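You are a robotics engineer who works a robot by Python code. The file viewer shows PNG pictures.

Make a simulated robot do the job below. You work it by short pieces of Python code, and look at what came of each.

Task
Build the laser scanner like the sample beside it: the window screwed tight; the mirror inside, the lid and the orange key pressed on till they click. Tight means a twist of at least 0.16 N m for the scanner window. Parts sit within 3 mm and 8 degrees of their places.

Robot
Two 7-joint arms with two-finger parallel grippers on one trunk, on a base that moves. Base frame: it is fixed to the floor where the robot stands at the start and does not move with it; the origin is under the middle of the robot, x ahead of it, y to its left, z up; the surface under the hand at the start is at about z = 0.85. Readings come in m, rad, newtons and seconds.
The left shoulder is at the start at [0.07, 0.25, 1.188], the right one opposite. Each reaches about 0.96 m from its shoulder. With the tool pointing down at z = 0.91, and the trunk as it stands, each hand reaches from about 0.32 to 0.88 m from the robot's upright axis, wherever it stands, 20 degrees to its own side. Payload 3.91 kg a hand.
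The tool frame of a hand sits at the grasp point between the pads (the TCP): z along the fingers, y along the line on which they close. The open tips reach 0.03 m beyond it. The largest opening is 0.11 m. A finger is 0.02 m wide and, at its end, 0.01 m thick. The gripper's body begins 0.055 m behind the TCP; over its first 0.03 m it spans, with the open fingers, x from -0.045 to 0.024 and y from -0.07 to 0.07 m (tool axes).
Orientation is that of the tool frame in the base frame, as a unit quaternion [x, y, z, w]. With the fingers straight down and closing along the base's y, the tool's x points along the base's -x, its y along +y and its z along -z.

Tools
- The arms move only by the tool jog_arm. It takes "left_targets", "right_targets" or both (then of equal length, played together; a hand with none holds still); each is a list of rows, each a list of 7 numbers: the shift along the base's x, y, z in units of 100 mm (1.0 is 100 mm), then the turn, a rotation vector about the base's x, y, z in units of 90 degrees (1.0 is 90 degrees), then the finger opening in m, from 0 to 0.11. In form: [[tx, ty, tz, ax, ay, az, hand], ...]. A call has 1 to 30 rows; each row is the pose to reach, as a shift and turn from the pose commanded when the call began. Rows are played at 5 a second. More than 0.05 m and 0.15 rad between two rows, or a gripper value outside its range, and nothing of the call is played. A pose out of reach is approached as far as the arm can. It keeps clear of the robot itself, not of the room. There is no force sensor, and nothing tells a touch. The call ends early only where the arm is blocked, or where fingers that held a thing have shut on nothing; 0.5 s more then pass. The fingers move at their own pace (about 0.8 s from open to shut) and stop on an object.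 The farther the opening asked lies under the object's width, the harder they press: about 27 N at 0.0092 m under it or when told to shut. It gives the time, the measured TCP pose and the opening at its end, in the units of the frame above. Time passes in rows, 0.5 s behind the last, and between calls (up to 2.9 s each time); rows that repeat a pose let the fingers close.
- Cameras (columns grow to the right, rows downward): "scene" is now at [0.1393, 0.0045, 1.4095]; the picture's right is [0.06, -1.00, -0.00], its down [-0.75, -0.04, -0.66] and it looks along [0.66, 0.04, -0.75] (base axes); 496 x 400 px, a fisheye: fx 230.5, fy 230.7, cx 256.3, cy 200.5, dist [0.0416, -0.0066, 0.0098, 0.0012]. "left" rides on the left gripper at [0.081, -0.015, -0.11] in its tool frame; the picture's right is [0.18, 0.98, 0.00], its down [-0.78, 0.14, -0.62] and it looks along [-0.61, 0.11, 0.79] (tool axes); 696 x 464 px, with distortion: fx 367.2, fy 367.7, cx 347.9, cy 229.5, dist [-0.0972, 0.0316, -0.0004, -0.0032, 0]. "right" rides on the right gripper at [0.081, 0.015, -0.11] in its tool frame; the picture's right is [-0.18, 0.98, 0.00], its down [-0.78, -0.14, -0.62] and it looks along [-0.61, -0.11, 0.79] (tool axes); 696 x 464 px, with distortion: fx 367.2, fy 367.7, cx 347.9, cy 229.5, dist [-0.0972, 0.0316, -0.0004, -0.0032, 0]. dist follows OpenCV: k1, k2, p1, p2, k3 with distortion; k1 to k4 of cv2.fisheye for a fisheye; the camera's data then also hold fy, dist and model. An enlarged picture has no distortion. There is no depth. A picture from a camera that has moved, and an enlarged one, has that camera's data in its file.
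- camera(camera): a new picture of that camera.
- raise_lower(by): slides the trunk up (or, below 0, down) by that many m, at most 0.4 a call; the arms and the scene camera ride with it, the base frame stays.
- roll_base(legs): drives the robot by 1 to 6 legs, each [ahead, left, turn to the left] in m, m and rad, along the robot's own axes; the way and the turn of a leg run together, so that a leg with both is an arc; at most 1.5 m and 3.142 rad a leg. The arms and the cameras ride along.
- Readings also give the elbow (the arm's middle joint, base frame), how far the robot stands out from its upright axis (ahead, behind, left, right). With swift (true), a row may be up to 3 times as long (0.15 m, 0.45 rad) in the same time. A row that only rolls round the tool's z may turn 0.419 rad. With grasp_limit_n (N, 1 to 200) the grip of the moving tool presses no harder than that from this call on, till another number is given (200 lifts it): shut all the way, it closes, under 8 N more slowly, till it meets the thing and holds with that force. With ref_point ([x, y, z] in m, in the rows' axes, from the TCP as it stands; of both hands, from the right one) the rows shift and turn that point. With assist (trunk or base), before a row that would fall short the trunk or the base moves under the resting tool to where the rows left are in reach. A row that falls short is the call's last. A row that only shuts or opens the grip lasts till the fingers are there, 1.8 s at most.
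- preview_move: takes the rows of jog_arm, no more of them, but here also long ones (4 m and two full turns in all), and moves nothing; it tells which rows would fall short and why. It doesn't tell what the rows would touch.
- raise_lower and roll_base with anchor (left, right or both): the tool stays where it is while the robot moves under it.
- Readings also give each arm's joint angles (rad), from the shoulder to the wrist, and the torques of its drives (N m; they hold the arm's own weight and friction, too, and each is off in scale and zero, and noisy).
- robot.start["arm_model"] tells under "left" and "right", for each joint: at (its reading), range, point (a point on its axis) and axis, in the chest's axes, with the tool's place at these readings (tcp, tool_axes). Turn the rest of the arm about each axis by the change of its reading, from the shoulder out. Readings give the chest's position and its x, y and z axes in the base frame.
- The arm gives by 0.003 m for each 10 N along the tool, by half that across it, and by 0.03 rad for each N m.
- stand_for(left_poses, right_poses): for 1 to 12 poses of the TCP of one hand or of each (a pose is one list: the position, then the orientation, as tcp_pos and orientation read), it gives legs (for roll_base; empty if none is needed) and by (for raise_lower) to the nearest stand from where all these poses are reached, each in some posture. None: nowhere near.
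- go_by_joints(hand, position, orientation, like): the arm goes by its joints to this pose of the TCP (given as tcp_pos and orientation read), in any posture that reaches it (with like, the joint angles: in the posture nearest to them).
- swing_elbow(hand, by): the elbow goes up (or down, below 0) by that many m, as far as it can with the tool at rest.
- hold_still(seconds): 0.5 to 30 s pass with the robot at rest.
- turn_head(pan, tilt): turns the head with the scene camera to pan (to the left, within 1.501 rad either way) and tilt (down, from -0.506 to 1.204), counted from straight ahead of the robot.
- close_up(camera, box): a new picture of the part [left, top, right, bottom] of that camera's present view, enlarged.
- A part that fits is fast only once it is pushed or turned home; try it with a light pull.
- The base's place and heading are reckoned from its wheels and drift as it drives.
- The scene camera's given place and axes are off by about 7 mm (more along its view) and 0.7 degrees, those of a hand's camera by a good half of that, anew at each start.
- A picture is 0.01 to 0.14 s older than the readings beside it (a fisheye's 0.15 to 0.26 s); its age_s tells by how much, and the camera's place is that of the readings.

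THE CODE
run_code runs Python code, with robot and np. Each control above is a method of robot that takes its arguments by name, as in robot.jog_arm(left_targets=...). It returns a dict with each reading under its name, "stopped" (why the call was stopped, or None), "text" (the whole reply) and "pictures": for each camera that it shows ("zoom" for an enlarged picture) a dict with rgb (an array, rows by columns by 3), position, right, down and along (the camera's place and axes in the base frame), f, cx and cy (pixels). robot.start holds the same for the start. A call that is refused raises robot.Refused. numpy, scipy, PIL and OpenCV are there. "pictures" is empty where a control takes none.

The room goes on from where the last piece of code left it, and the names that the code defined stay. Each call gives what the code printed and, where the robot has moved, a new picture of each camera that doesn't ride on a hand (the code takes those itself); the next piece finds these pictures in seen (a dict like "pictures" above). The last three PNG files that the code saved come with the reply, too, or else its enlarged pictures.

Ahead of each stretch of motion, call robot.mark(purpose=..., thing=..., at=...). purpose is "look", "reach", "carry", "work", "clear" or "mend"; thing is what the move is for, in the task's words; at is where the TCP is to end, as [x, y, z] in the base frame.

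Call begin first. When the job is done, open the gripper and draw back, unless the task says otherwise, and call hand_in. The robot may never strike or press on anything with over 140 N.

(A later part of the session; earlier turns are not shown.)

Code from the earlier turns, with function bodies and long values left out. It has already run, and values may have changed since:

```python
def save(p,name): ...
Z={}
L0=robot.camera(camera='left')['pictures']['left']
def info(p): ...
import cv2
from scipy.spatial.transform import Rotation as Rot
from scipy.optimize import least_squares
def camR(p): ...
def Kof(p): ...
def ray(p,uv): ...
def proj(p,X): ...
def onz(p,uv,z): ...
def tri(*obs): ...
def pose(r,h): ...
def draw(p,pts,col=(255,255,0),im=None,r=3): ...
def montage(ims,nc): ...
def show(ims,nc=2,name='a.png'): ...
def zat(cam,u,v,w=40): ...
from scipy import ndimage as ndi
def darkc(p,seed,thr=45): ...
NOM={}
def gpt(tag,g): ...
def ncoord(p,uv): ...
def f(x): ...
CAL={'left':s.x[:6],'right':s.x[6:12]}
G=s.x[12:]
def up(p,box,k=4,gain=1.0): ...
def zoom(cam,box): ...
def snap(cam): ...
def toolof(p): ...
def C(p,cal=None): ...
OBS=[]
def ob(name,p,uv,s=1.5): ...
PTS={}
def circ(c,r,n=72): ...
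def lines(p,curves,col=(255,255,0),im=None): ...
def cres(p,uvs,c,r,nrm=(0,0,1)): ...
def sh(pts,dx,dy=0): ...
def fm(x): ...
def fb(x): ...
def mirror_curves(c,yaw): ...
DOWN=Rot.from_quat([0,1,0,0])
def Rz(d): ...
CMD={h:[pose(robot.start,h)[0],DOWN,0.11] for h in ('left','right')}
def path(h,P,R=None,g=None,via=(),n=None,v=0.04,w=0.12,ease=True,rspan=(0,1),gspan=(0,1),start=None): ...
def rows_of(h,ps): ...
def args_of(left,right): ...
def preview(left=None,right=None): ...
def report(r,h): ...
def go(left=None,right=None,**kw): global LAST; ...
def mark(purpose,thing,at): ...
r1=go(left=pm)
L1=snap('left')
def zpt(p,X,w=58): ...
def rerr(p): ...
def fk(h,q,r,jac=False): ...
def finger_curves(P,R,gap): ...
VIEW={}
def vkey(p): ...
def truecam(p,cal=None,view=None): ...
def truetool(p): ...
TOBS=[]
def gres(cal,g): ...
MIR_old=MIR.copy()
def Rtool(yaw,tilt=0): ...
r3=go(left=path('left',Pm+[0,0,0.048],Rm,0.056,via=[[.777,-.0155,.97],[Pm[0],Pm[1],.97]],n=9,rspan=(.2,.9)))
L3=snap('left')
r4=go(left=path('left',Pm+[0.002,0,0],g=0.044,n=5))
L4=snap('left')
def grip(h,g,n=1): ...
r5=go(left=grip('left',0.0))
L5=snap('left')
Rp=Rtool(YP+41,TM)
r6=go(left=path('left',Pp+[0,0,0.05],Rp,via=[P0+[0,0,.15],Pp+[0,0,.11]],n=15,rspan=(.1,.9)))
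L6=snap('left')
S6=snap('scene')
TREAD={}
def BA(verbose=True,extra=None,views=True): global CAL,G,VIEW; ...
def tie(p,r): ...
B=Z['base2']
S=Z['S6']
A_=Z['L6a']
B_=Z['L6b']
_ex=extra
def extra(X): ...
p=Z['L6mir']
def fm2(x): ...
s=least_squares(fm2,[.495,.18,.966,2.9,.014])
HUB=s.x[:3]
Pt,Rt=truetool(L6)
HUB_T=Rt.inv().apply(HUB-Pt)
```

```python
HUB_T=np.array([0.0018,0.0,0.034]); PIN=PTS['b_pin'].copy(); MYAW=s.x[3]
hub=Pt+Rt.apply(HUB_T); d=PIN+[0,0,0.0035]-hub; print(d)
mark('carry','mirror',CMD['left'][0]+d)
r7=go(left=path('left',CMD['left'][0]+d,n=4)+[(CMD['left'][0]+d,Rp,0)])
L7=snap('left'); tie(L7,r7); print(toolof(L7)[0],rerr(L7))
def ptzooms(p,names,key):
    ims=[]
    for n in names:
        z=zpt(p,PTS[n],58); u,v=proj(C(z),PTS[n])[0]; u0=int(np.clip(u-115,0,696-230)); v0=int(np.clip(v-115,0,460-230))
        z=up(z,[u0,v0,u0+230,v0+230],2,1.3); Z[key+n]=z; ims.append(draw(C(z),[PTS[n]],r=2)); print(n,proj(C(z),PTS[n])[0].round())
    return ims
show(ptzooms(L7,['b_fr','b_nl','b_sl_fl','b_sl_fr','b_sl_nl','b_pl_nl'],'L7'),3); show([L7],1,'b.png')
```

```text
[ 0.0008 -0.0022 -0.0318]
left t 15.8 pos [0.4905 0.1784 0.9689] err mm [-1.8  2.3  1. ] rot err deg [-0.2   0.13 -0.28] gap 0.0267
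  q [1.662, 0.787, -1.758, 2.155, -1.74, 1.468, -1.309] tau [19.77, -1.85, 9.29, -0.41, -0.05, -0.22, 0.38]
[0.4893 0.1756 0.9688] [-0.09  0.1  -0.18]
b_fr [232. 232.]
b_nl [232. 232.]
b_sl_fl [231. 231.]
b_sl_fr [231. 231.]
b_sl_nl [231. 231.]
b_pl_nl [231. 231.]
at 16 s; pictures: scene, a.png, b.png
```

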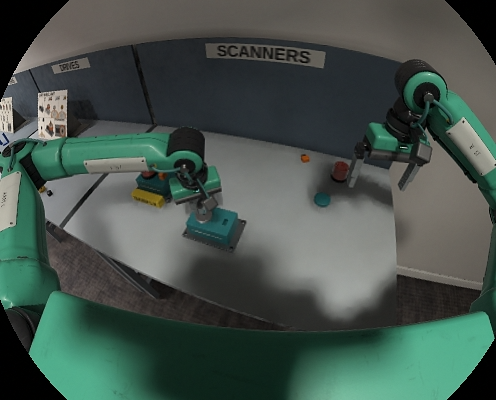

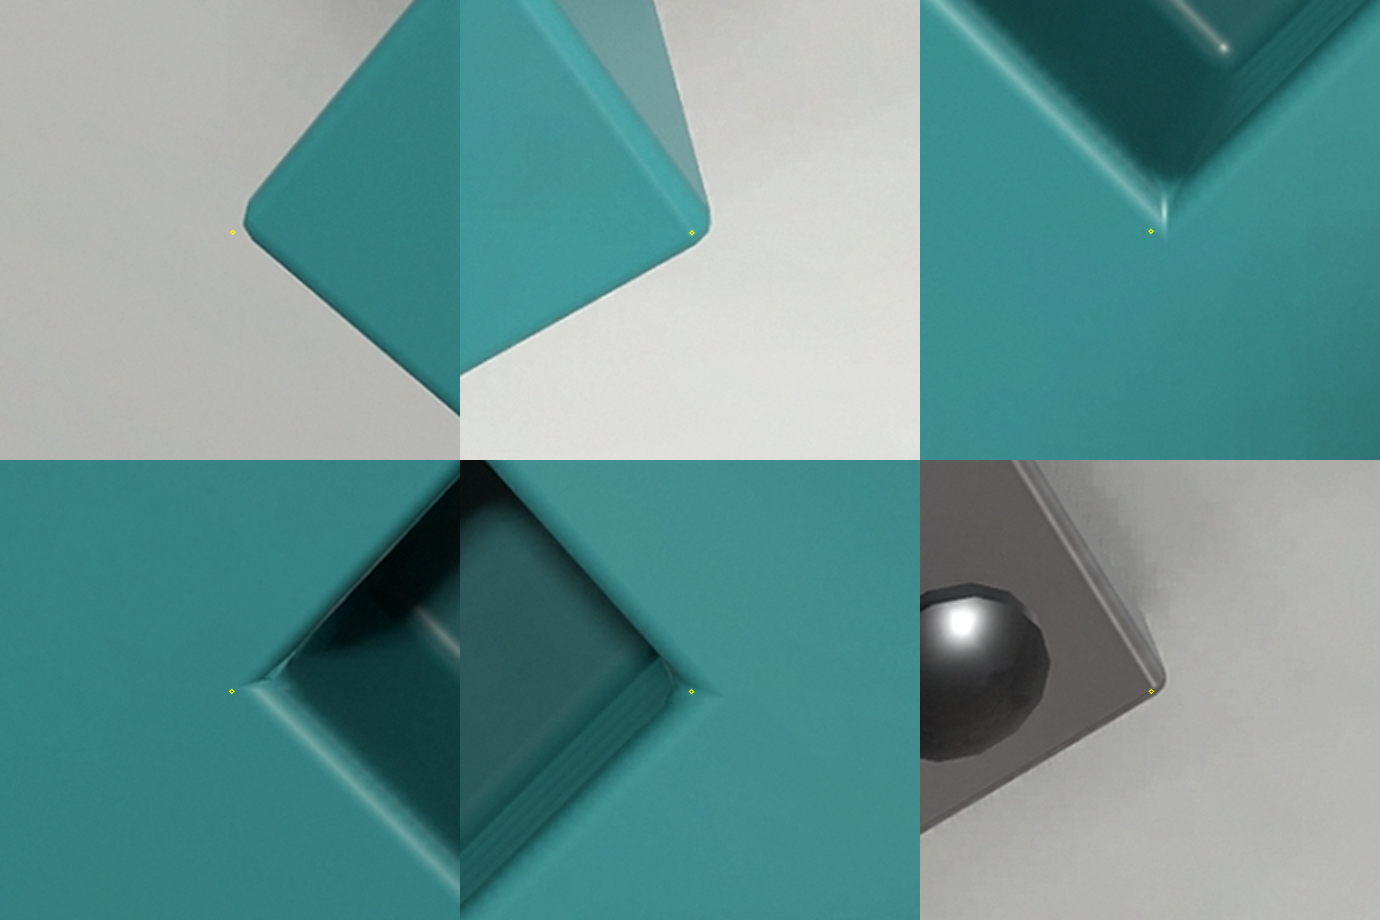

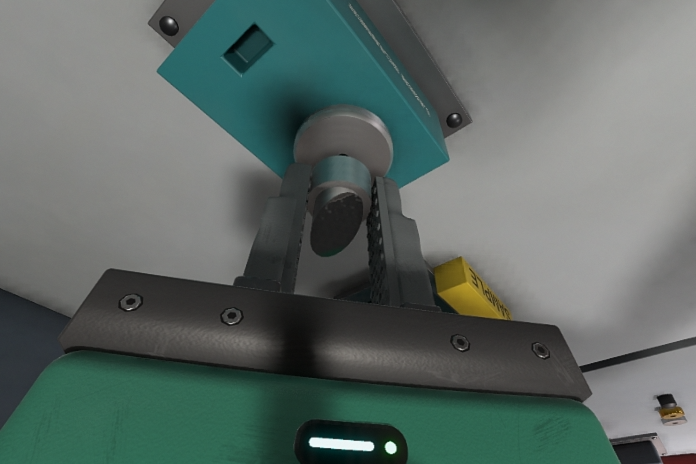

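```python
def pnp(p,obs,rs=0.002):
    k=vkey(p); nc=[ncoord(z,uv) for n,z,uv in obs]; t0=TREAD.get(k,np.zeros(6))/2
    def f(d):
        t,Rc=truecam(p,None,{k:d}); out=[]
        for c,(n,z,uv) in zip(nc,obs):
            v=Rc.T@(PTS[n]-t); out+=list((v/np.linalg.norm(v)-c)/0.001)
        return np.r_[out,(d[:3]-t0[:3])/0.002,(d[3:]-t0[3:])/rs]
    s=least_squares(f,t0,x_scale=.001); VIEW[k]=s.x; print('pnp',(s.x*1000).round(1),np.linalg.norm(s.fun[:-6].reshape(-1,3),axis=1).round(1))
    return truetool(p)
def tile(key,lst): return [(n,Z[key+n],(u%460,v%460)) for n,(u,v) in lst.items()]
o7=tile('L7',dict(b_fr=(243,223),b_nl=(711,229),b_sl_fl=(1166,232),b_sl_fr=(246,686),b_sl_nl=(715,694),b_pl_nl=(1165,689)))
Pt,Rt=pnp(L7,o7); print('pin-hub',(PIN-(Pt+Rt.apply(HUB_T)))*1000)
for n,z,uv in o7: ob(n,z,uv,4)
BA(('b',),extra=extra,views=False); PIN=PTS['b_pin'].copy()
Pt,Rt=truetool(L7); print('pin-hub',(PIN-(Pt+Rt.apply(HUB_T)))*1000)
Z['L7mir']=zoom('left',[270,100,416,196]); hub=Pt+Rt.apply(HUB_T)
show([lines(Z['L7mir'],mirror_curves(hub,MYAW)+[circ([hub[0],hub[1],.9163],.0236),circ([hub[0],hub[1],.9163],.003)]),lines(Z['L6c'],[circ([PIN[0],PIN[1],.9163],.0236),circ([PIN[0],PIN[1],.9163],.003)])])
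```

```text
pnp [ 1.2  0.8 -0.2 -0.2  0.2 -0.4] [1.2 0.6 0.8 0.5 1.5 0.2]
pin-hub [ 0.6765  0.8588 -4.3966]
cost 25.9 n 66
left [  8.3   2.7  -3.    0.7  -1.6 -10. ] [0.5 0.1 0.7 0.6 2.7 0.8]
right [ 1.9  4.   6.6 -0.6  2.8  5.4] [0.5 0.2 0.7 0.7 2.7 0.9]
scene [  0.3   2.1 -12.3 -13.4 -14.3  -2.7] [1.8 2.2 2.  3.  2.4 1.7]
G [ 23.2737 -63.8371  25.1896  45.892    9.6498  30.0218   0.6814]
tobs [0.2 0.7 0.4 0.3]
b_bolt_fr [0.515  0.075  0.8588] [0.9 0.6 1.4] [0.1, 0.2, 0.1]
b_bolt_nl [0.4619 0.2393 0.8589] [0.8 0.8 1.5] [0.4, 0.4, 0.5]
b_fr [0.5114 0.0871 0.9074] [0.8 0.5 1.2] [0.4, 0.4, 0.7, 0.2, 0.4]
b_nl [0.4655 0.227  0.9074] [0.7 0.8 1.2] [0.5, 0.5, 0.5, 0.3]
b_pin [0.4941 0.179  0.9304] [2.  1.2 3.1] [0.3, 0.6, 0.2]
b_pl_fr [0.5208 0.0643 0.8581] [0.9 0.6 1.5] [0.3, 0.4, 0.3]
b_pl_nl [0.4557 0.2495 0.8581] [0.8 0.9 1.5] [0.2, 0.2, 0.3, 0.1]
b_sl_fl [0.4907 0.12   0.9076] [0.8 0.5 1.2] [0.4, 0.2, 0.3, 0.3]
b_sl_fr [0.4878 0.1083 0.9077] [0.8 0.5 1.2] [0.1, 0.4, 0.2, 0.2]
b_sl_nl [0.4687 0.1255 0.9076] [0.7 0.6 1.2] [0.8, 0.6, 0.4, 0.6]
pin-hub [ 0.731   0.8293 -4.496 ]
at 16 s; pictures: a.png
```

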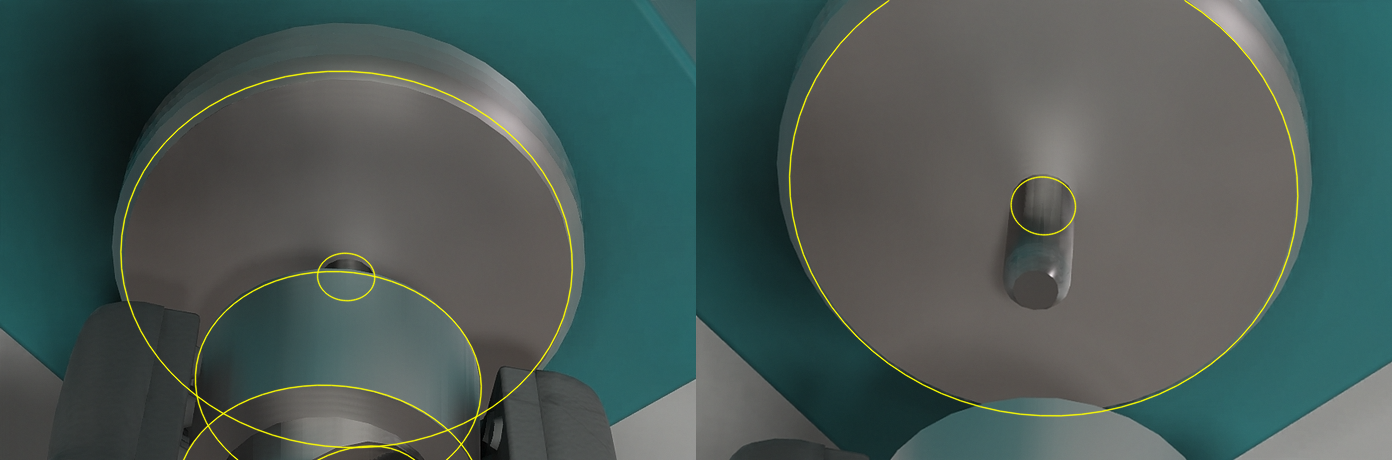

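```python
def Hplane(pa,pb,z):
    # homography from picture a to b via plane z
    def M(p):
        t,Rc=truecam(p); return Kof(p)@Rc.T@np.array([[1,0,-t[0]],[0,1,-t[1]],[0,0,z-t[2]]])
    return M(pb)@np.linalg.inv(M(pa))
def track(p,ref,half=45):
    out=[]
    for n,zr,uv in ref:
        z=zpt(p,PTS[n],58); H=Hplane(zr,z,PTS[n][2]); w=cv2.warpPerspective(np.ascontiguousarray(zr['rgb']),H,(z['rgb'].shape[1],z['rgb'].shape[0]),borderMode=cv2.BORDER_REPLICATE)
        c=H@[uv[0],uv[1],1]; c=c[:2]/c[2]; u,v=int(round(c[0])),int(round(c[1]))
        if min(u,v)<half or u+half>=w.shape[1] or v+half>=w.shape[0]: continue
        m=cv2.matchTemplate(np.ascontiguousarray(z['rgb']),w[v-half:v+half+1,u-half:u+half+1],cv2.TM_CCOEFF_NORMED); _,mx,_,loc=cv2.minMaxLoc(m)
        if mx>0.85: out.append((n,z,(loc[0]+half+c[0]-u,loc[1]+half+c[1]-v)))
        else: print('weak',n,round(mx,2))
    return out
def force(h,r,r0):
    J=fk(h,r[h+'_joint angles'],r,True); dt=np.array(r[h+'_joint torques'])-r0[h+'_joint torques']
    return np.linalg.lstsq(J[:3].T,dt,rcond=None)[0].round(1)
def hubcheck(r):
    p=snap('left'); tie(p,r); Pt,Rt=pnp(p,track(p,o7),0.004); hub=Pt+Rt.apply(HUB_T)
    print('hub-pin mm',((hub-PIN)*1000).round(1),'push N',force('left',r,r7)); return p,hub
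P7=CMD['left'][0].copy(); Pa=P7+[0.0009,0.0010,0]
mark('work','mirror',Pa+[0,0,-0.0186])
r8=go(left=[(Pa+[0,0,dz],Rp,0) for dz in (-.001,-.003,-.006,-.009,-.0115)])
L8,hub=hubcheck(r8)
Z['L8mir']=zoom('left',[250,120,430,265])
show([lines(Z['L8mir'],mirror_curves(hub,MYAW)+[circ([hub[0],hub[1],.9163],.0236)])])
```

```text
left t 17.3 pos [0.4914 0.1765 0.9573] err mm [-1.8 -0.6  0.9] rot err deg [-0.14  0.38 -0.27] gap 0.0267
  q [1.642, 0.784, -1.768, 2.149, -1.759, 1.457, -1.309] tau [18.98, -1.81, 9.56, -1.09, -0.61, -0.34, 0.2]
pnp [ 0.1  1.   0.9 -0.1  0.1  0. ] [0.3 0.2 0.6 0.3 1.  0.3]
hub-pin mm [-0.6 -0.8 -5.8] push N [ 2.3 -0.7 -2.1]
at 17 s; pictures: scene, a.png
```

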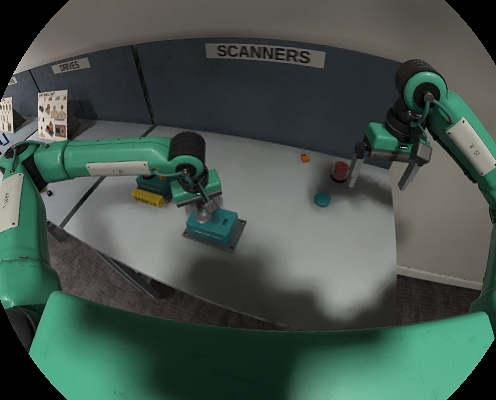

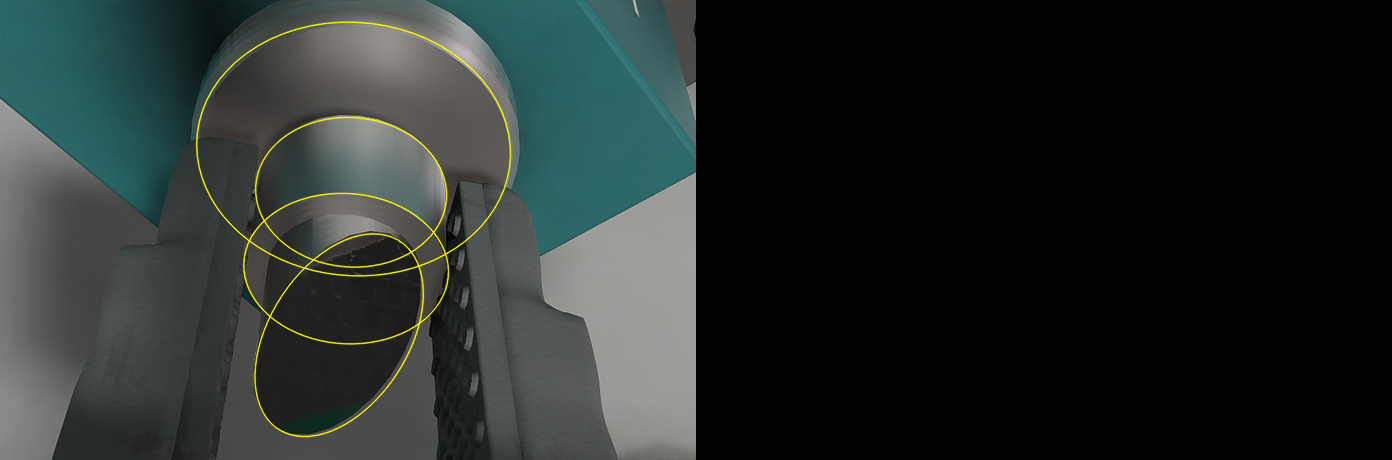

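```python
Pb=CMD['left'][0]+[0.0005,0.0005,0]
mark('work','mirror',Pb+[0,0,-0.0083])
r9=go(left=[(Pb+[0,0,dz],Rp,0) for dz in (-.003,-.006,-.009,-.0115,-.0135,-.0155,-.0155)])
L9,hub=hubcheck(r9)
Z['L9mir']=zoom('left',[250,120,430,265])
show([lines(Z['L9mir'],mirror_curves(hub,MYAW)+[circ([hub[0],hub[1],.9163],.0236)]),lines(Z['L9mir'],mirror_curves([PIN[0],PIN[1],.9163],MYAW))])
```

```text
left t 18.9 pos [0.4917 0.1775 0.9481] err mm [-2.  -0.1  7.2] rot err deg [ 0.05 -0.06  0.09] gap 0.0268
  q [1.623, 0.78, -1.777, 2.143, -1.787, 1.449, -1.3] tau [13.27, -0.82, 4.42, -1.44, -0.33, -1.08, 0.31]
pnp [-0.4  0.4 -0.5  1.   0.5 -0.1] [0.2 0.2 0.4 0.4 0.8 0.1]
hub-pin mm [ -0.3  -0.4 -15.4] push N [  2.7   0.7 -16.1]
at 19 s; pictures: scene, a.png
```

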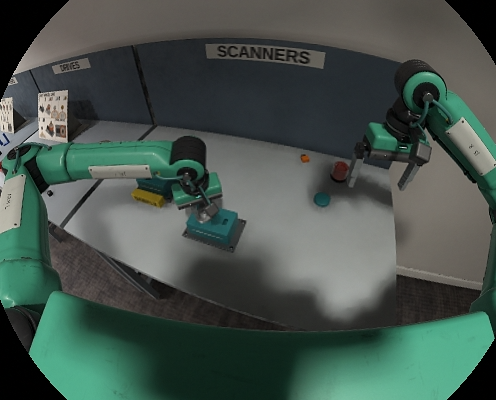

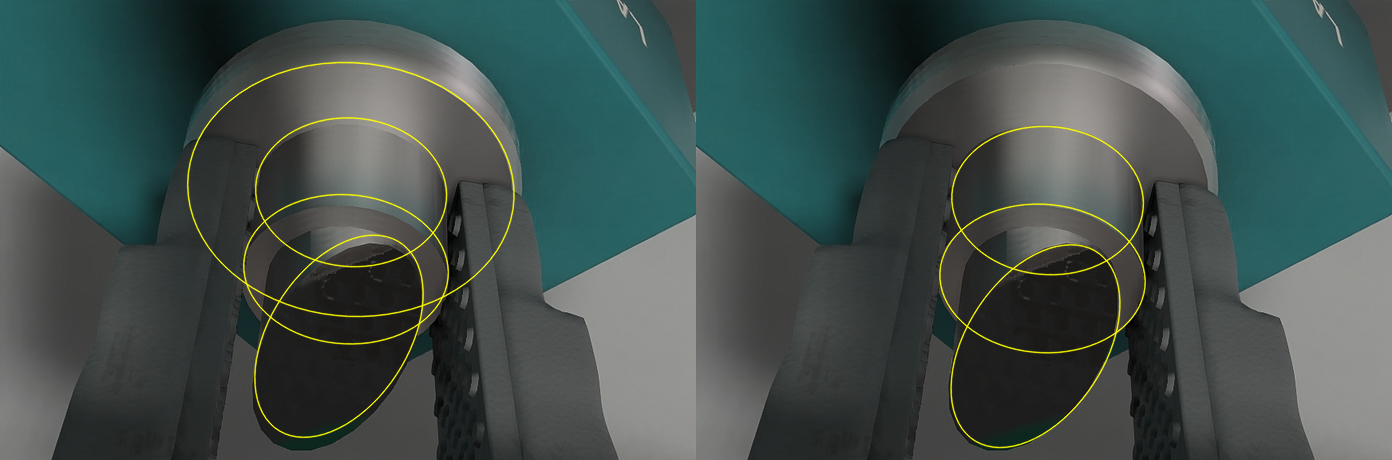

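```python
Pc=CMD['left'][0].copy()
mark('work','mirror',Pc+[0,0,.012])
r10=go(left=[(Pc+[0,0,dz],Rp,0) for dz in (.003,.0055)])
r11=go(left=[(Pc+[0,0,dz],Rp,0) for dz in (.0065,.008,.010,.012)],grasp_limit_n=4)
L11,hub=hubcheck(r11)
Z['L11mir']=zoom('left',[250,120,430,265])
show([Z['L11mir'],lines(Z['L11mir'],mirror_curves([PIN[0],PIN[1],.9163],MYAW))])
```

```text
left t 19.6 pos [0.4918 0.1776 0.9481] err mm [-1.9  0.   1.7] rot err deg [ 0.03  0.06 -0.04] gap 0.0267
  q [1.625, 0.782, -1.775, 2.147, -1.785, 1.45, -1.299] tau [19.47, -0.14, 9.74, -1.58, -0.4, -0.44, 0.17]
left t 20.9 pos [0.4915 0.178  0.9527] err mm [-2.2  0.4 -0.2] rot err deg [ 0.    0.18 -0.04] gap 0.0278
  q [1.63, 0.784, -1.77, 2.149, -1.775, 1.456, -1.302] tau [21.9, -1.15, 12.13, -0.69, 0.07, 0.05, 0.23]
pnp [ 1.4  1.   0.8  0.6 -2.1 -0.3] [0.5 0.3 0.5 0.3 0.9 0.1]
hub-pin mm [  0.3  -0.1 -11.5] push N [0.1 0.9 6.5]
at 21 s; pictures: scene, a.png
```

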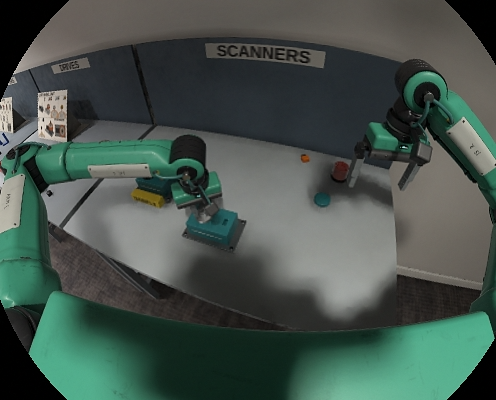

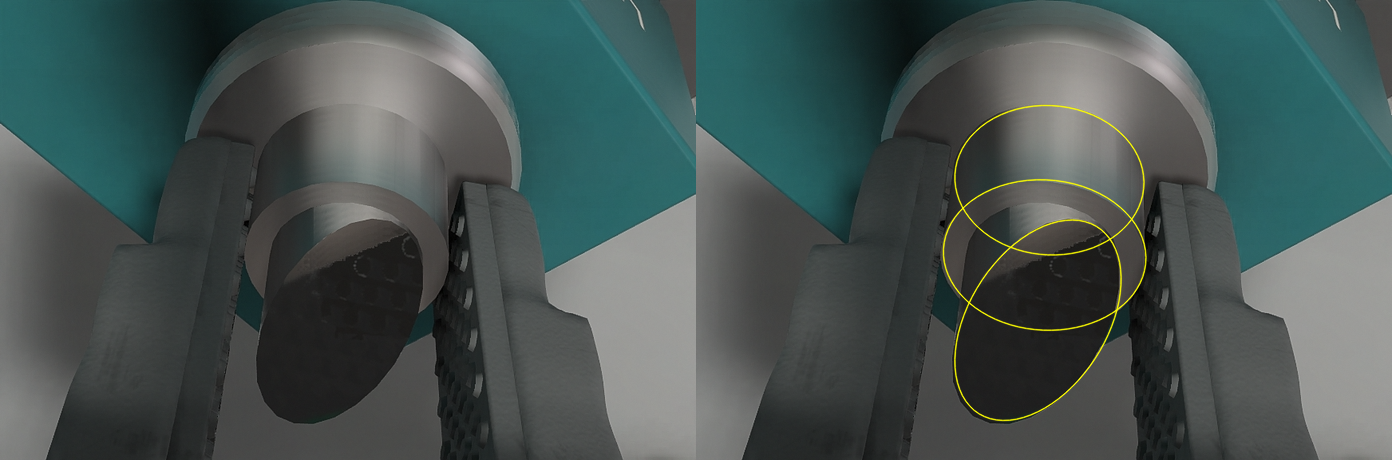

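```python
ZT=0.851; ZB=0.9076
wtop=[(Z['Rwin'],[(232,347),(255,295),(305,268),(358,260),(420,272),(468,305),(486,347),(465,393),(415,422),(358,431),(295,419),(250,388)])]
Z['win2']=up(Z['window'],[140,140,360,360],3,1.6); Z['lid2']=up(Z['lid'],[140,140,360,360],3,1.6)
def fw(x): return sum([cres(p,u,x[:3],x[3]) for p,u in wtop],[])
wtop.append((Z['window'],sh([(1189,189),(1205,166),(1243,157),(1290,173),(1318,208),(1300,232),(1265,238),(1215,222)],992)))
s=least_squares(fw,[.738,-.25,.904,.025]); WIN=s.x; print('win',WIN,np.std(s.fun))
ltop=[(Z['Rlid'],sh([(896,262),(920,325),(975,361),(1030,369),(1100,355),(1165,302),(1188,235)],696)),(Z['lid'],sh([(877,232),(895,203),(937,190),(985,204),(1016,247)],696))]
lbot=[(Z['Rlid'],sh([(905,180),(960,115),(1045,91),(1120,111),(1165,155)],696)),(Z['lid'],sh([(880,278),(905,302),(946,313),(990,297)],696))]
def fl(x): return sum([cres(p,u,x[:3],x[3]) for p,u in ltop],[])+sum([cres(p,u,[x[0],x[1],ZT],x[3]) for p,u in lbot],[])
s=least_squares(fl,[.617,-.17,.865,.027]); LID=s.x; print('lid',LID,np.std(s.fun))
def win_curves(c,h=None,r=None):
    h=h or WIN[2]-ZT; r=r or WIN[3]; c=np.array(c); return [circ(c+[0,0,h],r),circ(c+[0,0,.01],r),circ(c,r+.0035)]
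sc=PTS['s3']+(PIN-PTS['b_fr']); sc[2]=ZB
def lid_curves(c): c=np.array(c); return [circ(c,LID[3]),circ(c+[0,0,LID[2]-ZT],LID[3])]
Z['sam4']=up(Z['sam2'],[120,120,370,370],3,1.5)
show([lines(Z['Rwin'],win_curves([*WIN[:2],ZT])),lines(Z['win2'],win_curves([*WIN[:2],ZT])),lines(Z['lid2'],lid_curves([*LID[:2],ZT])),lines(Z['sam4'],win_curves(sc)[1:]+lid_curves(sc+[0,0,.047]))])
for yaw in (60,80,100,120):
    print(yaw); preview(right=[(np.array([*WIN[:2],.895]),Rtool(0),.08),(np.array([*WIN[:2],1.0]),Rtool(10),.08),(np.array([*PIN[:2],1.02]),Rtool(yaw),.08),(np.array([*PIN[:2],.955]),Rtool(yaw),.08)]+[(np.array([*PIN[:2],.955]),Rtool(yaw-k*80),.08) for k in (1,2,3,4)])
```

```text
win [ 0.7361 -0.2504  0.9062  0.0256] 0.5141235130766428
lid [ 0.617  -0.1712  0.8653  0.0261] 0.6057356335816334
60
right hand would fall short: row 3, 4, 5, 6, 7, 8 (row 3: the arm would meet the other arm; short by 0.099 m and 0.175 rad; the last pose is in reach with the trunk moved by -0.3 m; with assist the robot looks for a place from which the rows are in reach)
80
right hand would fall short: row 3, 4, 5, 6, 7, 8 (row 3: the arm would meet the other arm; short by 0.099 m and 0.244 rad; the last pose is in reach with the trunk moved by -0.3 m; with assist the robot looks for a place from which the rows are in reach)
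100
right hand would fall short: row 3, 4, 5, 6, 7, 8 (row 3: joint 7 at its end (1 is at the shoulder); short by 0.184 m and 0.593 rad; the last pose is in reach with the trunk moved by -0.3 m; with assist the robot looks for a place from which the rows are in reach)
120
right hand would fall short: row 3, 4, 5, 6, 7, 8 (row 3: joint 7 at its end (1 is at the shoulder); short by 0.295 m and 1.152 rad; the last pose is in reach with the trunk moved by -0.25 m; with assist the robot looks for a place from which the rows are in reach)
at 21 s; pictures: scene, a.png
```

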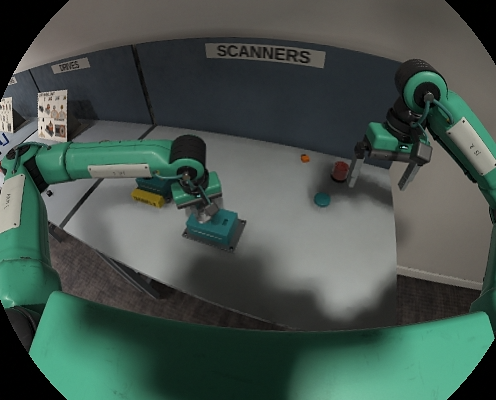

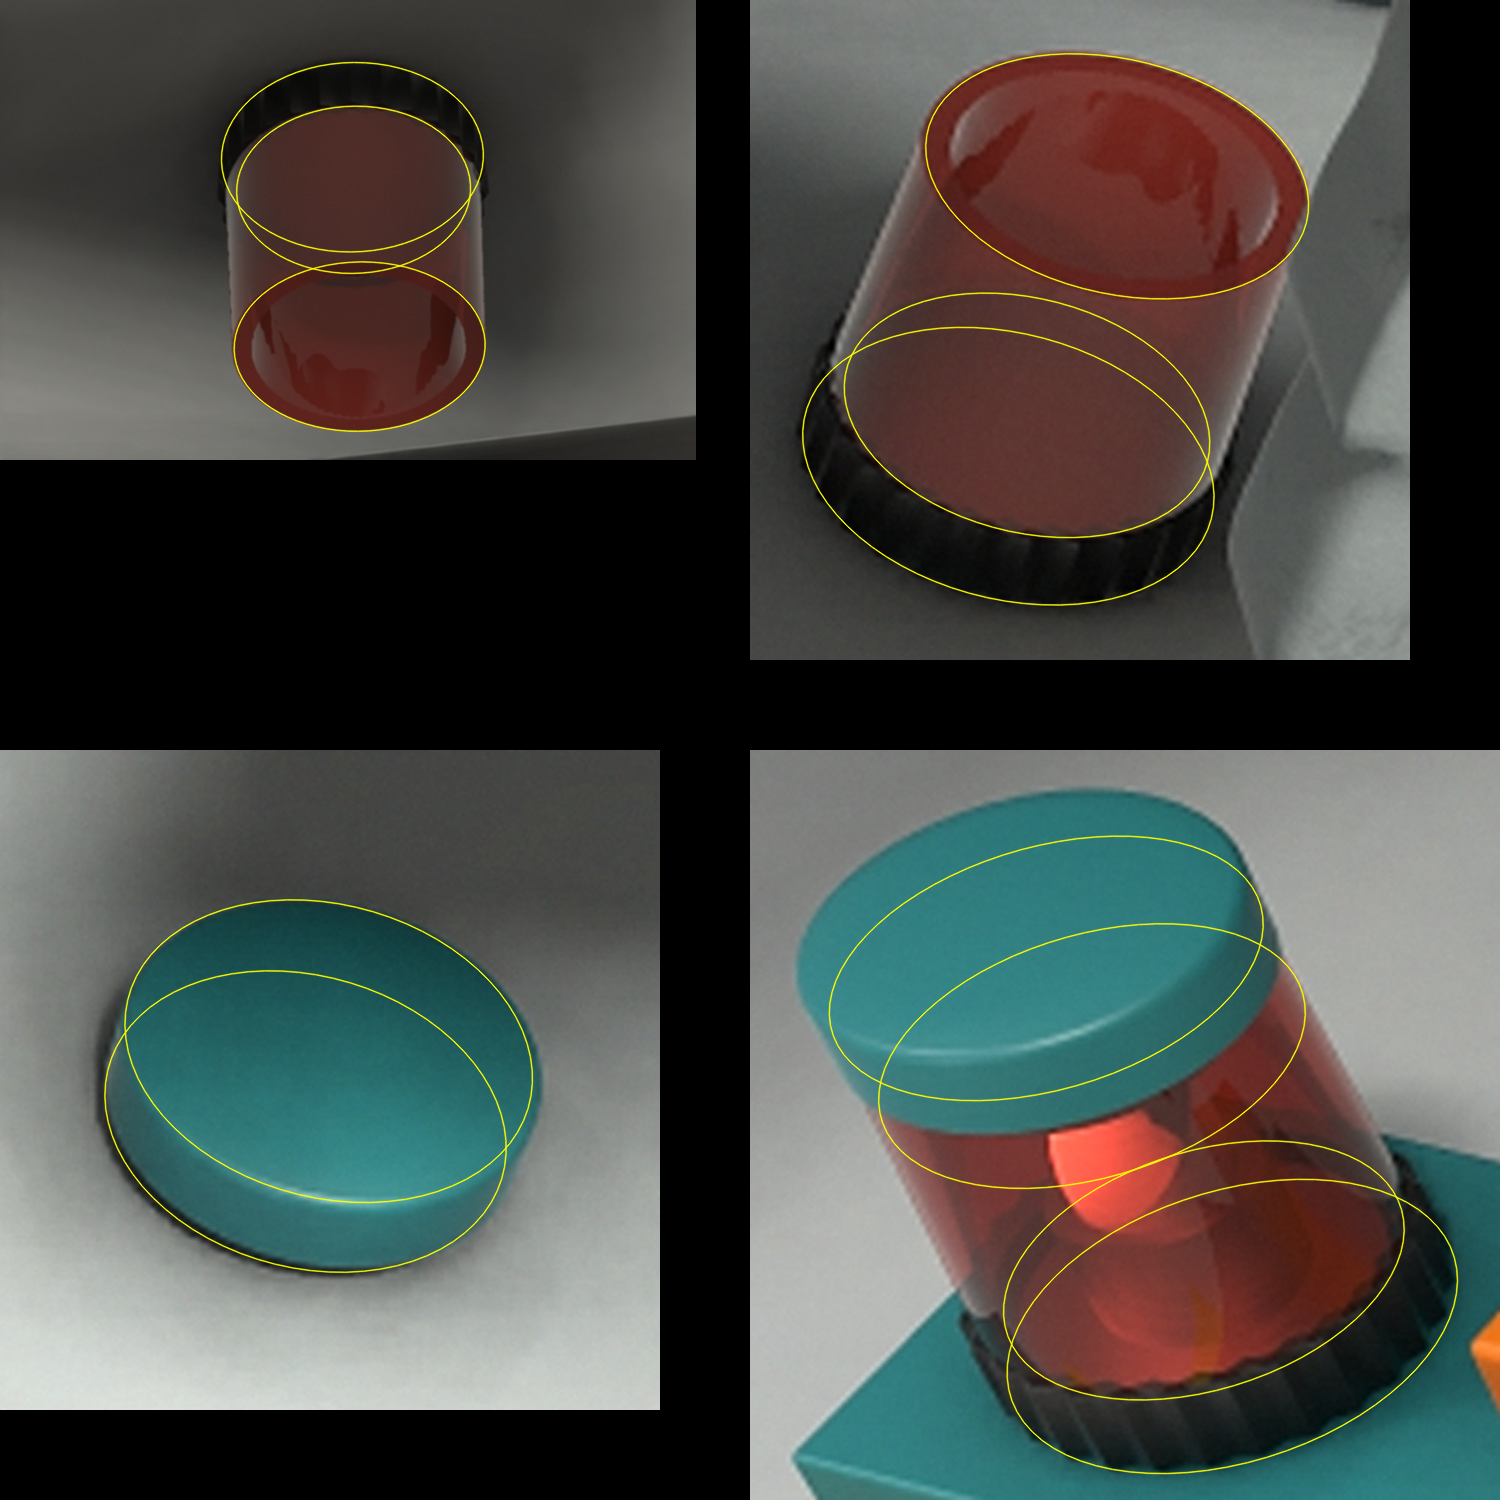

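```python
P0=CMD['left'][0]
def clearL(P,yaw,tilt):
    a=[(P0,Rp,0.045)]
    return a+path('left',P,Rtool(yaw,tilt),0.11,via=[P0+[0,0,.12],[P0[0]-.02,P0[1]+.08,1.07]],rspan=(.15,1),start=a[-1],w=0.14)
for P,yaw,tilt in (([.385,.41,1.0],-68,35),([.40,.42,1.0],-55,32),([.37,.38,1.0],-45,32)):
    ps=clearL(P,yaw,tilt); print(len(ps)); preview(left=ps)
    R=ps[-1][1]; q=dict(L0); q['position']=np.array(P)+R.apply(NOM['left'][0]); q['right'],q['down'],q['along']=(R.as_matrix()@NOM['left'][1]).T
    print(proj(C(q),[[*PIN[:2],.907],[*PIN[:2],.98],[.478,.117,.907]]))
```

```text
21
left hand would fall short: row 15, 16, 17, 18, 19, 20, 21 (row 15: joint 7 at its end (1 is at the shoulder); short by 0.011 m and 0.07 rad; another posture of the arm reaches the last pose; with assist the robot looks for a place from which the rows are in reach)
[[331.9791 216.6878]
 [323.6612 280.8369]
 [297.216  224.9388]]
19
left hand would fall short: row 15, 16, 17, 18, 19 (row 15: joint 7 at its end (1 is at the shoulder); short by 0.02 m and 0.105 rad; another posture of the arm reaches the last pose; with assist the robot looks for a place from which the rows are in reach)
[[262.3151 217.7879]
 [249.7023 283.0363]
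 [223.5765 224.1087]]
17
left hand would fall short: row 15, 16, 17 (row 15: joint 7 at its end (1 is at the shoulder); short by 0.015 m and 0.07 rad; another posture of the arm reaches the last pose; with assist the robot looks for a place from which the rows are in reach)
[[267.5932 211.3774]
 [254.6052 279.759 ]
 [219.5562 214.7474]]
at 21 s; pictures: scene
```

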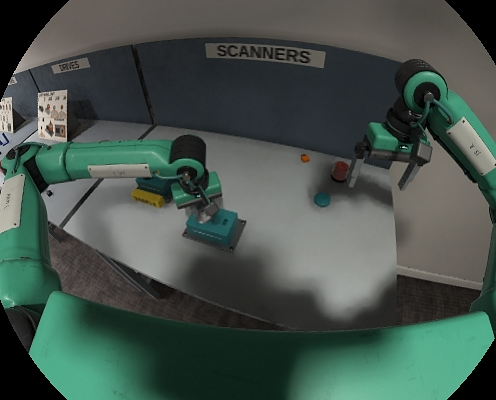

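```python
def Rlean(yaw,tilt,az): return Rz(az)*Rot.from_euler('y',-tilt,degrees=True)*Rz(-az)*Rz(yaw)*DOWN
def clearL(P,R,g=0.11):
    a=[(P0,Rp,0.045)]
    return a+path('left',P,R,g,via=[P0+[0,0,.12],[P0[0]-.02,P0[1]+.08,1.07]],rspan=(.15,1),start=a[-1],w=0.14)
for P,yaw,tilt,az in (([.39,.41,1.01],-28,38,-85),([.40,.42,1.02],-22,40,-90),([.38,.40,1.01],-30,35,-75)):
    ps=clearL(P,Rlean(yaw,tilt,az)); print(len(ps)); preview(left=ps)
    R=ps[-1][1]; q=dict(L0); q['position']=np.array(P)+R.apply(NOM['left'][0]); q['right'],q['down'],q['along']=(R.as_matrix()@NOM['left'][1]).T
    print(q['position'],proj(C(q),[[*PIN[:2],.907],[*PIN[:2],.98],[.478,.117,.907]]))
pw=path('right',[*WIN[:2],.96],Rtool(15),.09,via=[[.70,-.245,1.10]]); print(len(pw)); preview(right=pw+[(np.array([*WIN[:2],.897]),Rtool(15),.08)])
```

```text
15
left hand would fall short: row 13, 14, 15 (row 13: joint 7 at its end (1 is at the shoulder); short by 0.017 m and 0.07 rad; another posture of the arm reaches the last pose; with assist the robot looks for a place from which the rows are in reach)
[0.3078 0.4939 1.0775] [[267.836  190.5013]
 [218.9685 235.7335]
 [229.182  172.4522]]
14
left hand would fall short: row 13, 14 (row 13: joint 3, 7 at its end (1 is at the shoulder); short by 0.015 m and 0.052 rad; another posture of the arm reaches the last pose; with assist the robot looks for a place from which the rows are in reach)
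[0.3211 0.5017 1.0938] [[262.0489 176.0645]
 [207.5862 212.2285]
 [226.095  154.6267]]
15
left hand would fall short: row 14, 15 (row 14: joint 3, 7 at its end (1 is at the shoulder); short by 0.016 m and 0.07 rad; another posture of the arm reaches the last pose; with assist the robot looks for a place from which the rows are in reach)
[0.2899 0.4786 1.0736] [[265.2122 191.1481]
 [223.1821 243.6295]
 [222.4879 176.1702]]
13
every row is in reach
at 21 s; pictures: scene
```

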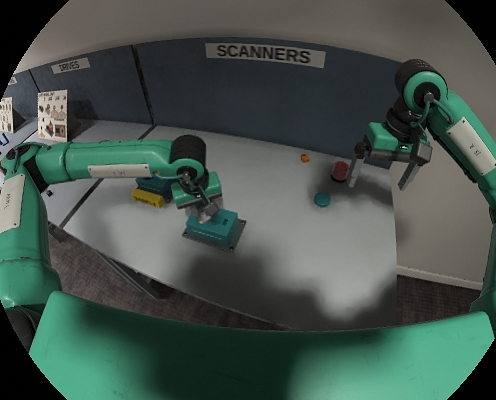

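```python
cands=[]
for yaw in (-10,-17,-24,-31):
  for tilt in (15,22,30):
    for daz in (0,-25,-50):
      for az in (-35,-42,-50,-58):
        for z in (1.01,1.05):
          P=np.r_[PIN[:2]-0.23*np.array([np.cos(np.radians(az)),np.sin(np.radians(az))]),z]; R=Rlean(yaw,tilt,yaw+daz)
          q=dict(L0); q['position']=P+R.apply(NOM['left'][0]); q['right'],q['down'],q['along']=(R.as_matrix()@NOM['left'][1]).T
          uv=proj(C(q),[[*PIN[:2],.907],[*PIN[:2],.98],[.478,.117,.907]])
          if uv[:,0].min()>235 and uv[:,1].max()<272: cands.append((az,yaw,tilt,daz,z,P,R,uv))
print(len(cands)); cands.sort(key=lambda c:(c[0],-c[1])); ok=[]
for c in cands:
    t=robot.preview_move(**args_of(clearL(c[5],c[6]),None))['text']
    if t.startswith('every'):
        ok.append(c); print(c[:6],c[7].round().tolist())
        if len(ok)>8: break
```

```text
14
(-50, -24, 30, -50, 1.05, array([0.3463, 0.3552, 1.05  ])) [[299.0, 199.0], [262.0, 248.0], [252.0, 182.0]]
(-50, -31, 30, -25, 1.05, array([0.3463, 0.3552, 1.05  ])) [[295.0, 180.0], [270.0, 237.0], [245.0, 172.0]]
(-50, -31, 30, -50, 1.05, array([0.3463, 0.3552, 1.05  ])) [[319.0, 214.0], [285.0, 265.0], [273.0, 201.0]]
(-42, -24, 30, -50, 1.05, array([0.3232, 0.3329, 1.05  ])) [[322.0, 216.0], [288.0, 267.0], [274.0, 199.0]]
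at 21 s; pictures: scene
```

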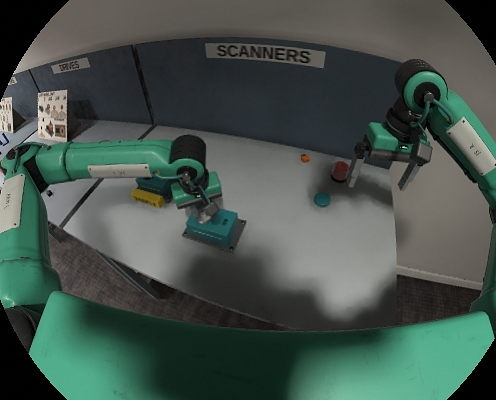

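```python
c=ok[0]
mark('clear','mirror',c[5])
r12=go(left=clearL(c[5],c[6]),grasp_limit_n=200)
mark('reach','scanner window',[*WIN[:2],.897])
r13=go(right=pw)
R2=snap('right'); tie(R2,r13); print(toolof(R2)[0],rerr(R2))
LP=snap('left'); tie(LP,r13)
Z['R2win']=zpt(R2,[*WIN[:2],.88],130); Z['LPb']=zpt(LP,[.487,.155,.915],110)
show([R2,lines(Z['R2win'],win_curves([*WIN[:2],ZT])),LP,lines(Z['LPb'],mirror_curves([PIN[0],PIN[1],.9163],np.radians(165.8)))])
```

```text
left t 24.2 pos [0.3452 0.3574 1.0508] err mm [-1.1  2.2  0.8] rot err deg [-0.08  0.01  0.21] gap 0.1073
  q [1.723, 1.784, -1.599, 2.405, -1.175, 1.264, -2.967] tau [3.24, -3.63, 8.04, -1.49, 0.53, -0.5, 0.29]
right t 28.3 pos [ 0.7347 -0.2503  0.9636] err mm [-1.4  0.1  3.6] rot err deg [-0.2  -0.26  0.17] gap 0.089
  q [1.468, 0.564, -1.47, 1.182, -1.674, 1.58, -2.793] tau [29.98, 2.49, 8.54, 3.24, -0.12, -0.14, 0.14]
[ 0.7361 -0.2488  0.9632] [-0.14 -0.02  0.33]
at 28 s; pictures: scene, a.png
```

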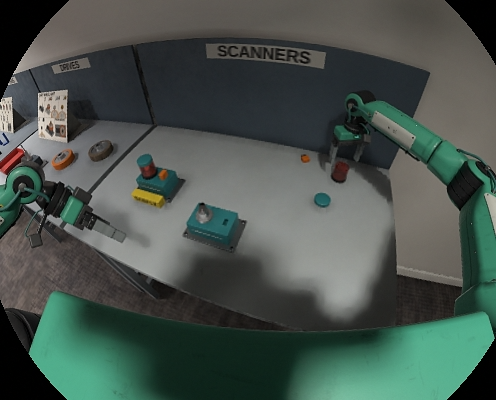

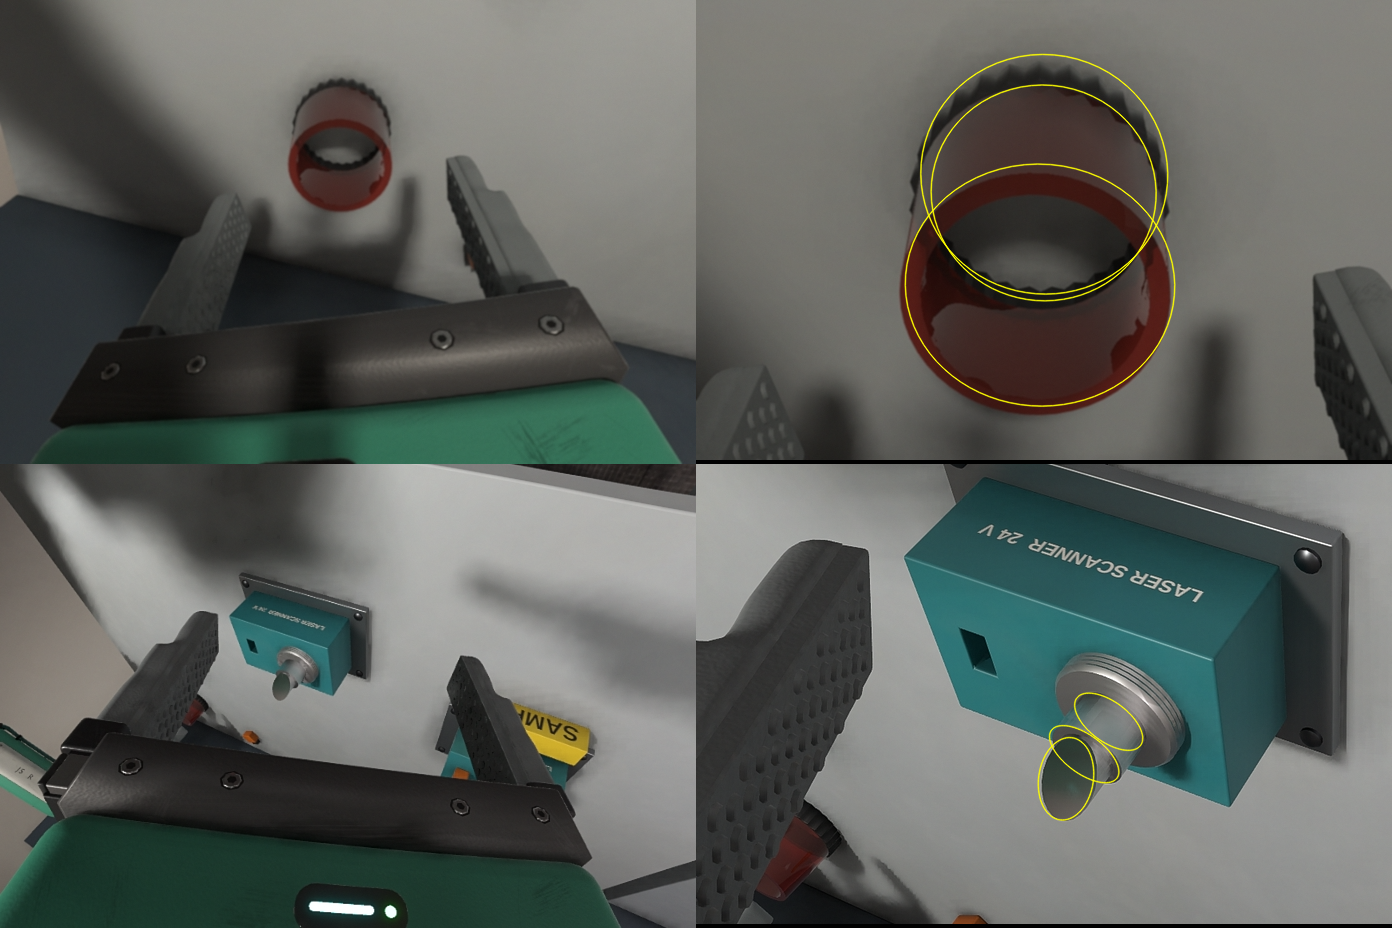

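```python
p=Z['R2win']
wtop.append((p,sh([(900,290),(920,228),(970,187),(1035,173),(1105,190),(1155,235),(1171,292),(1155,355),(1105,400),(1036,415),(968,399),(917,353)],696)))
s=least_squares(fw,WIN); WIN=s.x; print('win',WIN,np.std(s.fun))
s=least_squares(lambda x: cres(*wtop[-1],[x[0],x[1],WIN[2]],x[2]),[*WIN[:2],WIN[3]]); print(s.x,np.std(s.fun),truetool(R2)[0])
Pw=np.array([s.x[0],s.x[1],0.896])
mark('reach','scanner window',Pw)
r14=go(right=path('right',Pw,g=0.074,n=6))
R3=snap('right'); tie(R3,r14); print(toolof(R3)[0],rerr(R3))
Z['R3win']=zpt(R3,[*WIN[:2],.88],160)
show([R3,lines(Z['R3win'],win_curves([*Pw[:2],ZT]))])
```

```text
win [ 0.7392 -0.251   0.9037  0.026 ] 0.6251957904349743
[ 0.7396 -0.2509  0.0265] 0.10912402307613113 [ 0.7354 -0.2496  0.9634]
right t 30.1 pos [ 0.738  -0.2514  0.8993] err mm [-1.6 -0.5  3.3] rot err deg [0.08 0.24 0.06] gap 0.0728
  q [1.386, 0.545, -1.491, 1.129, -1.703, 1.489, -2.822] tau [28.97, 1.98, 7.6, 2.42, -0.12, -0.21, 0.03]
[ 0.7386 -0.2503  0.8971] [0.28 0.4  0.2 ]
at 30 s; pictures: scene, a.png
```

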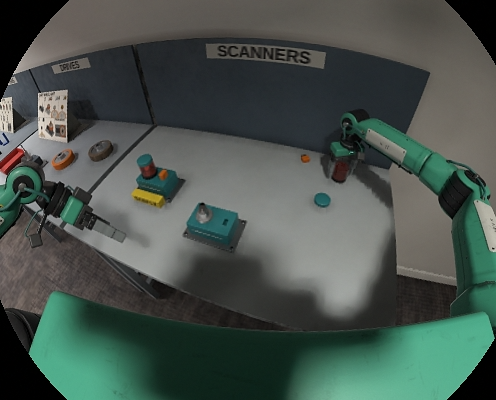

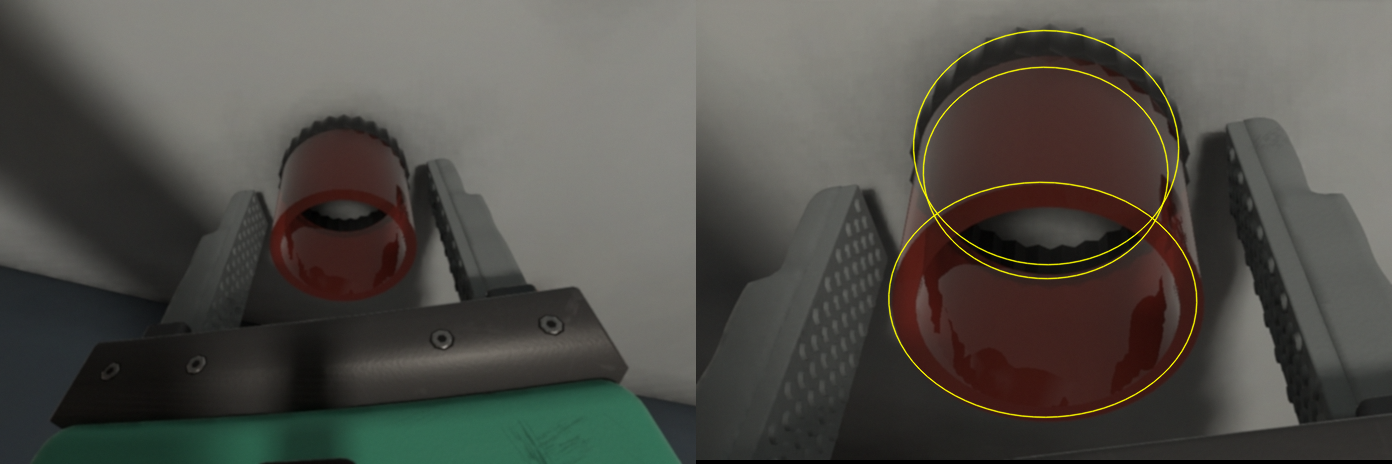

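```python
def edges(p,curve,w=10,ch=None,sign=0,thr=1.0,sig=1.2):
    im=p['rgb'].astype(float); im=ndi.gaussian_filter(im,(sig,sig,0)); uv=proj(C(p),curve); tg=np.gradient(uv,axis=0); nr=np.c_[tg[:,1],-tg[:,0]]; nr/=np.linalg.norm(nr,axis=1)[:,None]
    if np.mean(np.sum(nr*(uv-uv.mean(0)),1))<0: nr=-nr
    t=np.arange(-w,w+.01,.25); out=[]
    for a,n in zip(uv,nr):
        xy=a+t[:,None]*n
        if xy.min()<2 or xy[:,0].max()>im.shape[1]-3 or xy[:,1].max()>im.shape[0]-3: continue
        pr=np.stack([ndi.map_coordinates(im[...,k],xy.T[::-1],order=1) for k in range(3)],1); g=ndi.gaussian_filter1d(pr,3,axis=0,order=1)*4
        sc=np.linalg.norm(g,axis=1) if ch is None else (np.abs(g@ch) if sign==0 else sign*(g@ch))
        k=sc.argmax()
        if sc[k]>thr and 0<k<len(t)-1: out.append(xy[k])
    return out
def dots(im,pts,col=(0,255,255)):
    for u,v in pts: cv2.circle(im,(int(u*16),int(v*16)),24,col,-1,cv2.LINE_AA,4)
    return im
Z['R3top']=zpt(R3,WIN[:3],100)
RED=np.array([1,-1.,-0.5])
e2=edges(Z['R2win'],circ([*Pw[:2],WIN[2]],.0265),6,RED,-1); e3=edges(Z['R3top'],circ([Pw[0],Pw[1]+.0005,WIN[2]],.0268),12,RED,-1)
s=least_squares(lambda x: cres(Z['R2win'],e2,[x[0],x[1],x[2]],x[3])+cres(Z['R3top'],e3,[x[4],x[5],x[2]],x[3]),[*WIN,*WIN[:2]],loss='cauchy',f_scale=.15); print(s.x,np.median(np.abs(s.fun)))
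Pt,Rt=truetool(R3); print('top in tool',Rt.inv().apply(np.r_[s.x[4:6],s.x[2]]-Pt),Pt)
S3=snap('scene'); Z['S3']=up(zpt(S3,[*WIN[:2],.89],13),[100,100,396,396],2,1.8)
show([dots(lines(Z['R2win'],[circ(s.x[:3],s.x[3])]),e2),dots(lines(Z['R3top'],[circ([*s.x[4:6],s.x[2]],s.x[3])]),e3),lines(Z['S3'],[circ([*s.x[4:6],s.x[2]],s.x[3])]+finger_curves(Pt,Rt,.074))])
WIN=np.r_[s.x[4:6],s.x[2:4]]
for yaw in (55,65,75):
    print(yaw); preview(right=[(np.array([*WIN[:2],1.0]),Rtool(15),.08),(np.array([*PIN[:2],1.02]),Rtool(yaw),.08),(np.array([*PIN[:2],.955]),Rtool(yaw),.08)]+[(np.array([*PIN[:2],.955]),Rtool(yaw-k*80),.08) for k in (1,2,3,4)])
```

```text
[ 0.7384 -0.2511  0.9057  0.026   0.7386 -0.25  ] 0.0212152279140225
top in tool [-0.0004  0.0008 -0.0075] [ 0.7383 -0.2509  0.8982]
55
right hand would fall short: row 6, 7 (row 6: joint 7 at its end (1 is at the shoulder); short by 0.0 m and 1.641 rad; another posture of the arm reaches the last pose; with assist the robot looks for a place from which the rows are in reach)
65
right hand would fall short: row 6, 7 (row 6: joint 7 at its end (1 is at the shoulder); short by 0.001 m and 1.798 rad; another posture of the arm reaches the last pose; with assist the robot looks for a place from which the rows are in reach)
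75
right hand would fall short: row 7 (row 7: joint 7 at its end (1 is at the shoulder); short by 0.001 m and 0.576 rad; another posture of the arm reaches the last pose; with assist the robot looks for a place from which the rows are in reach)
at 30 s; pictures: scene, a.png
```

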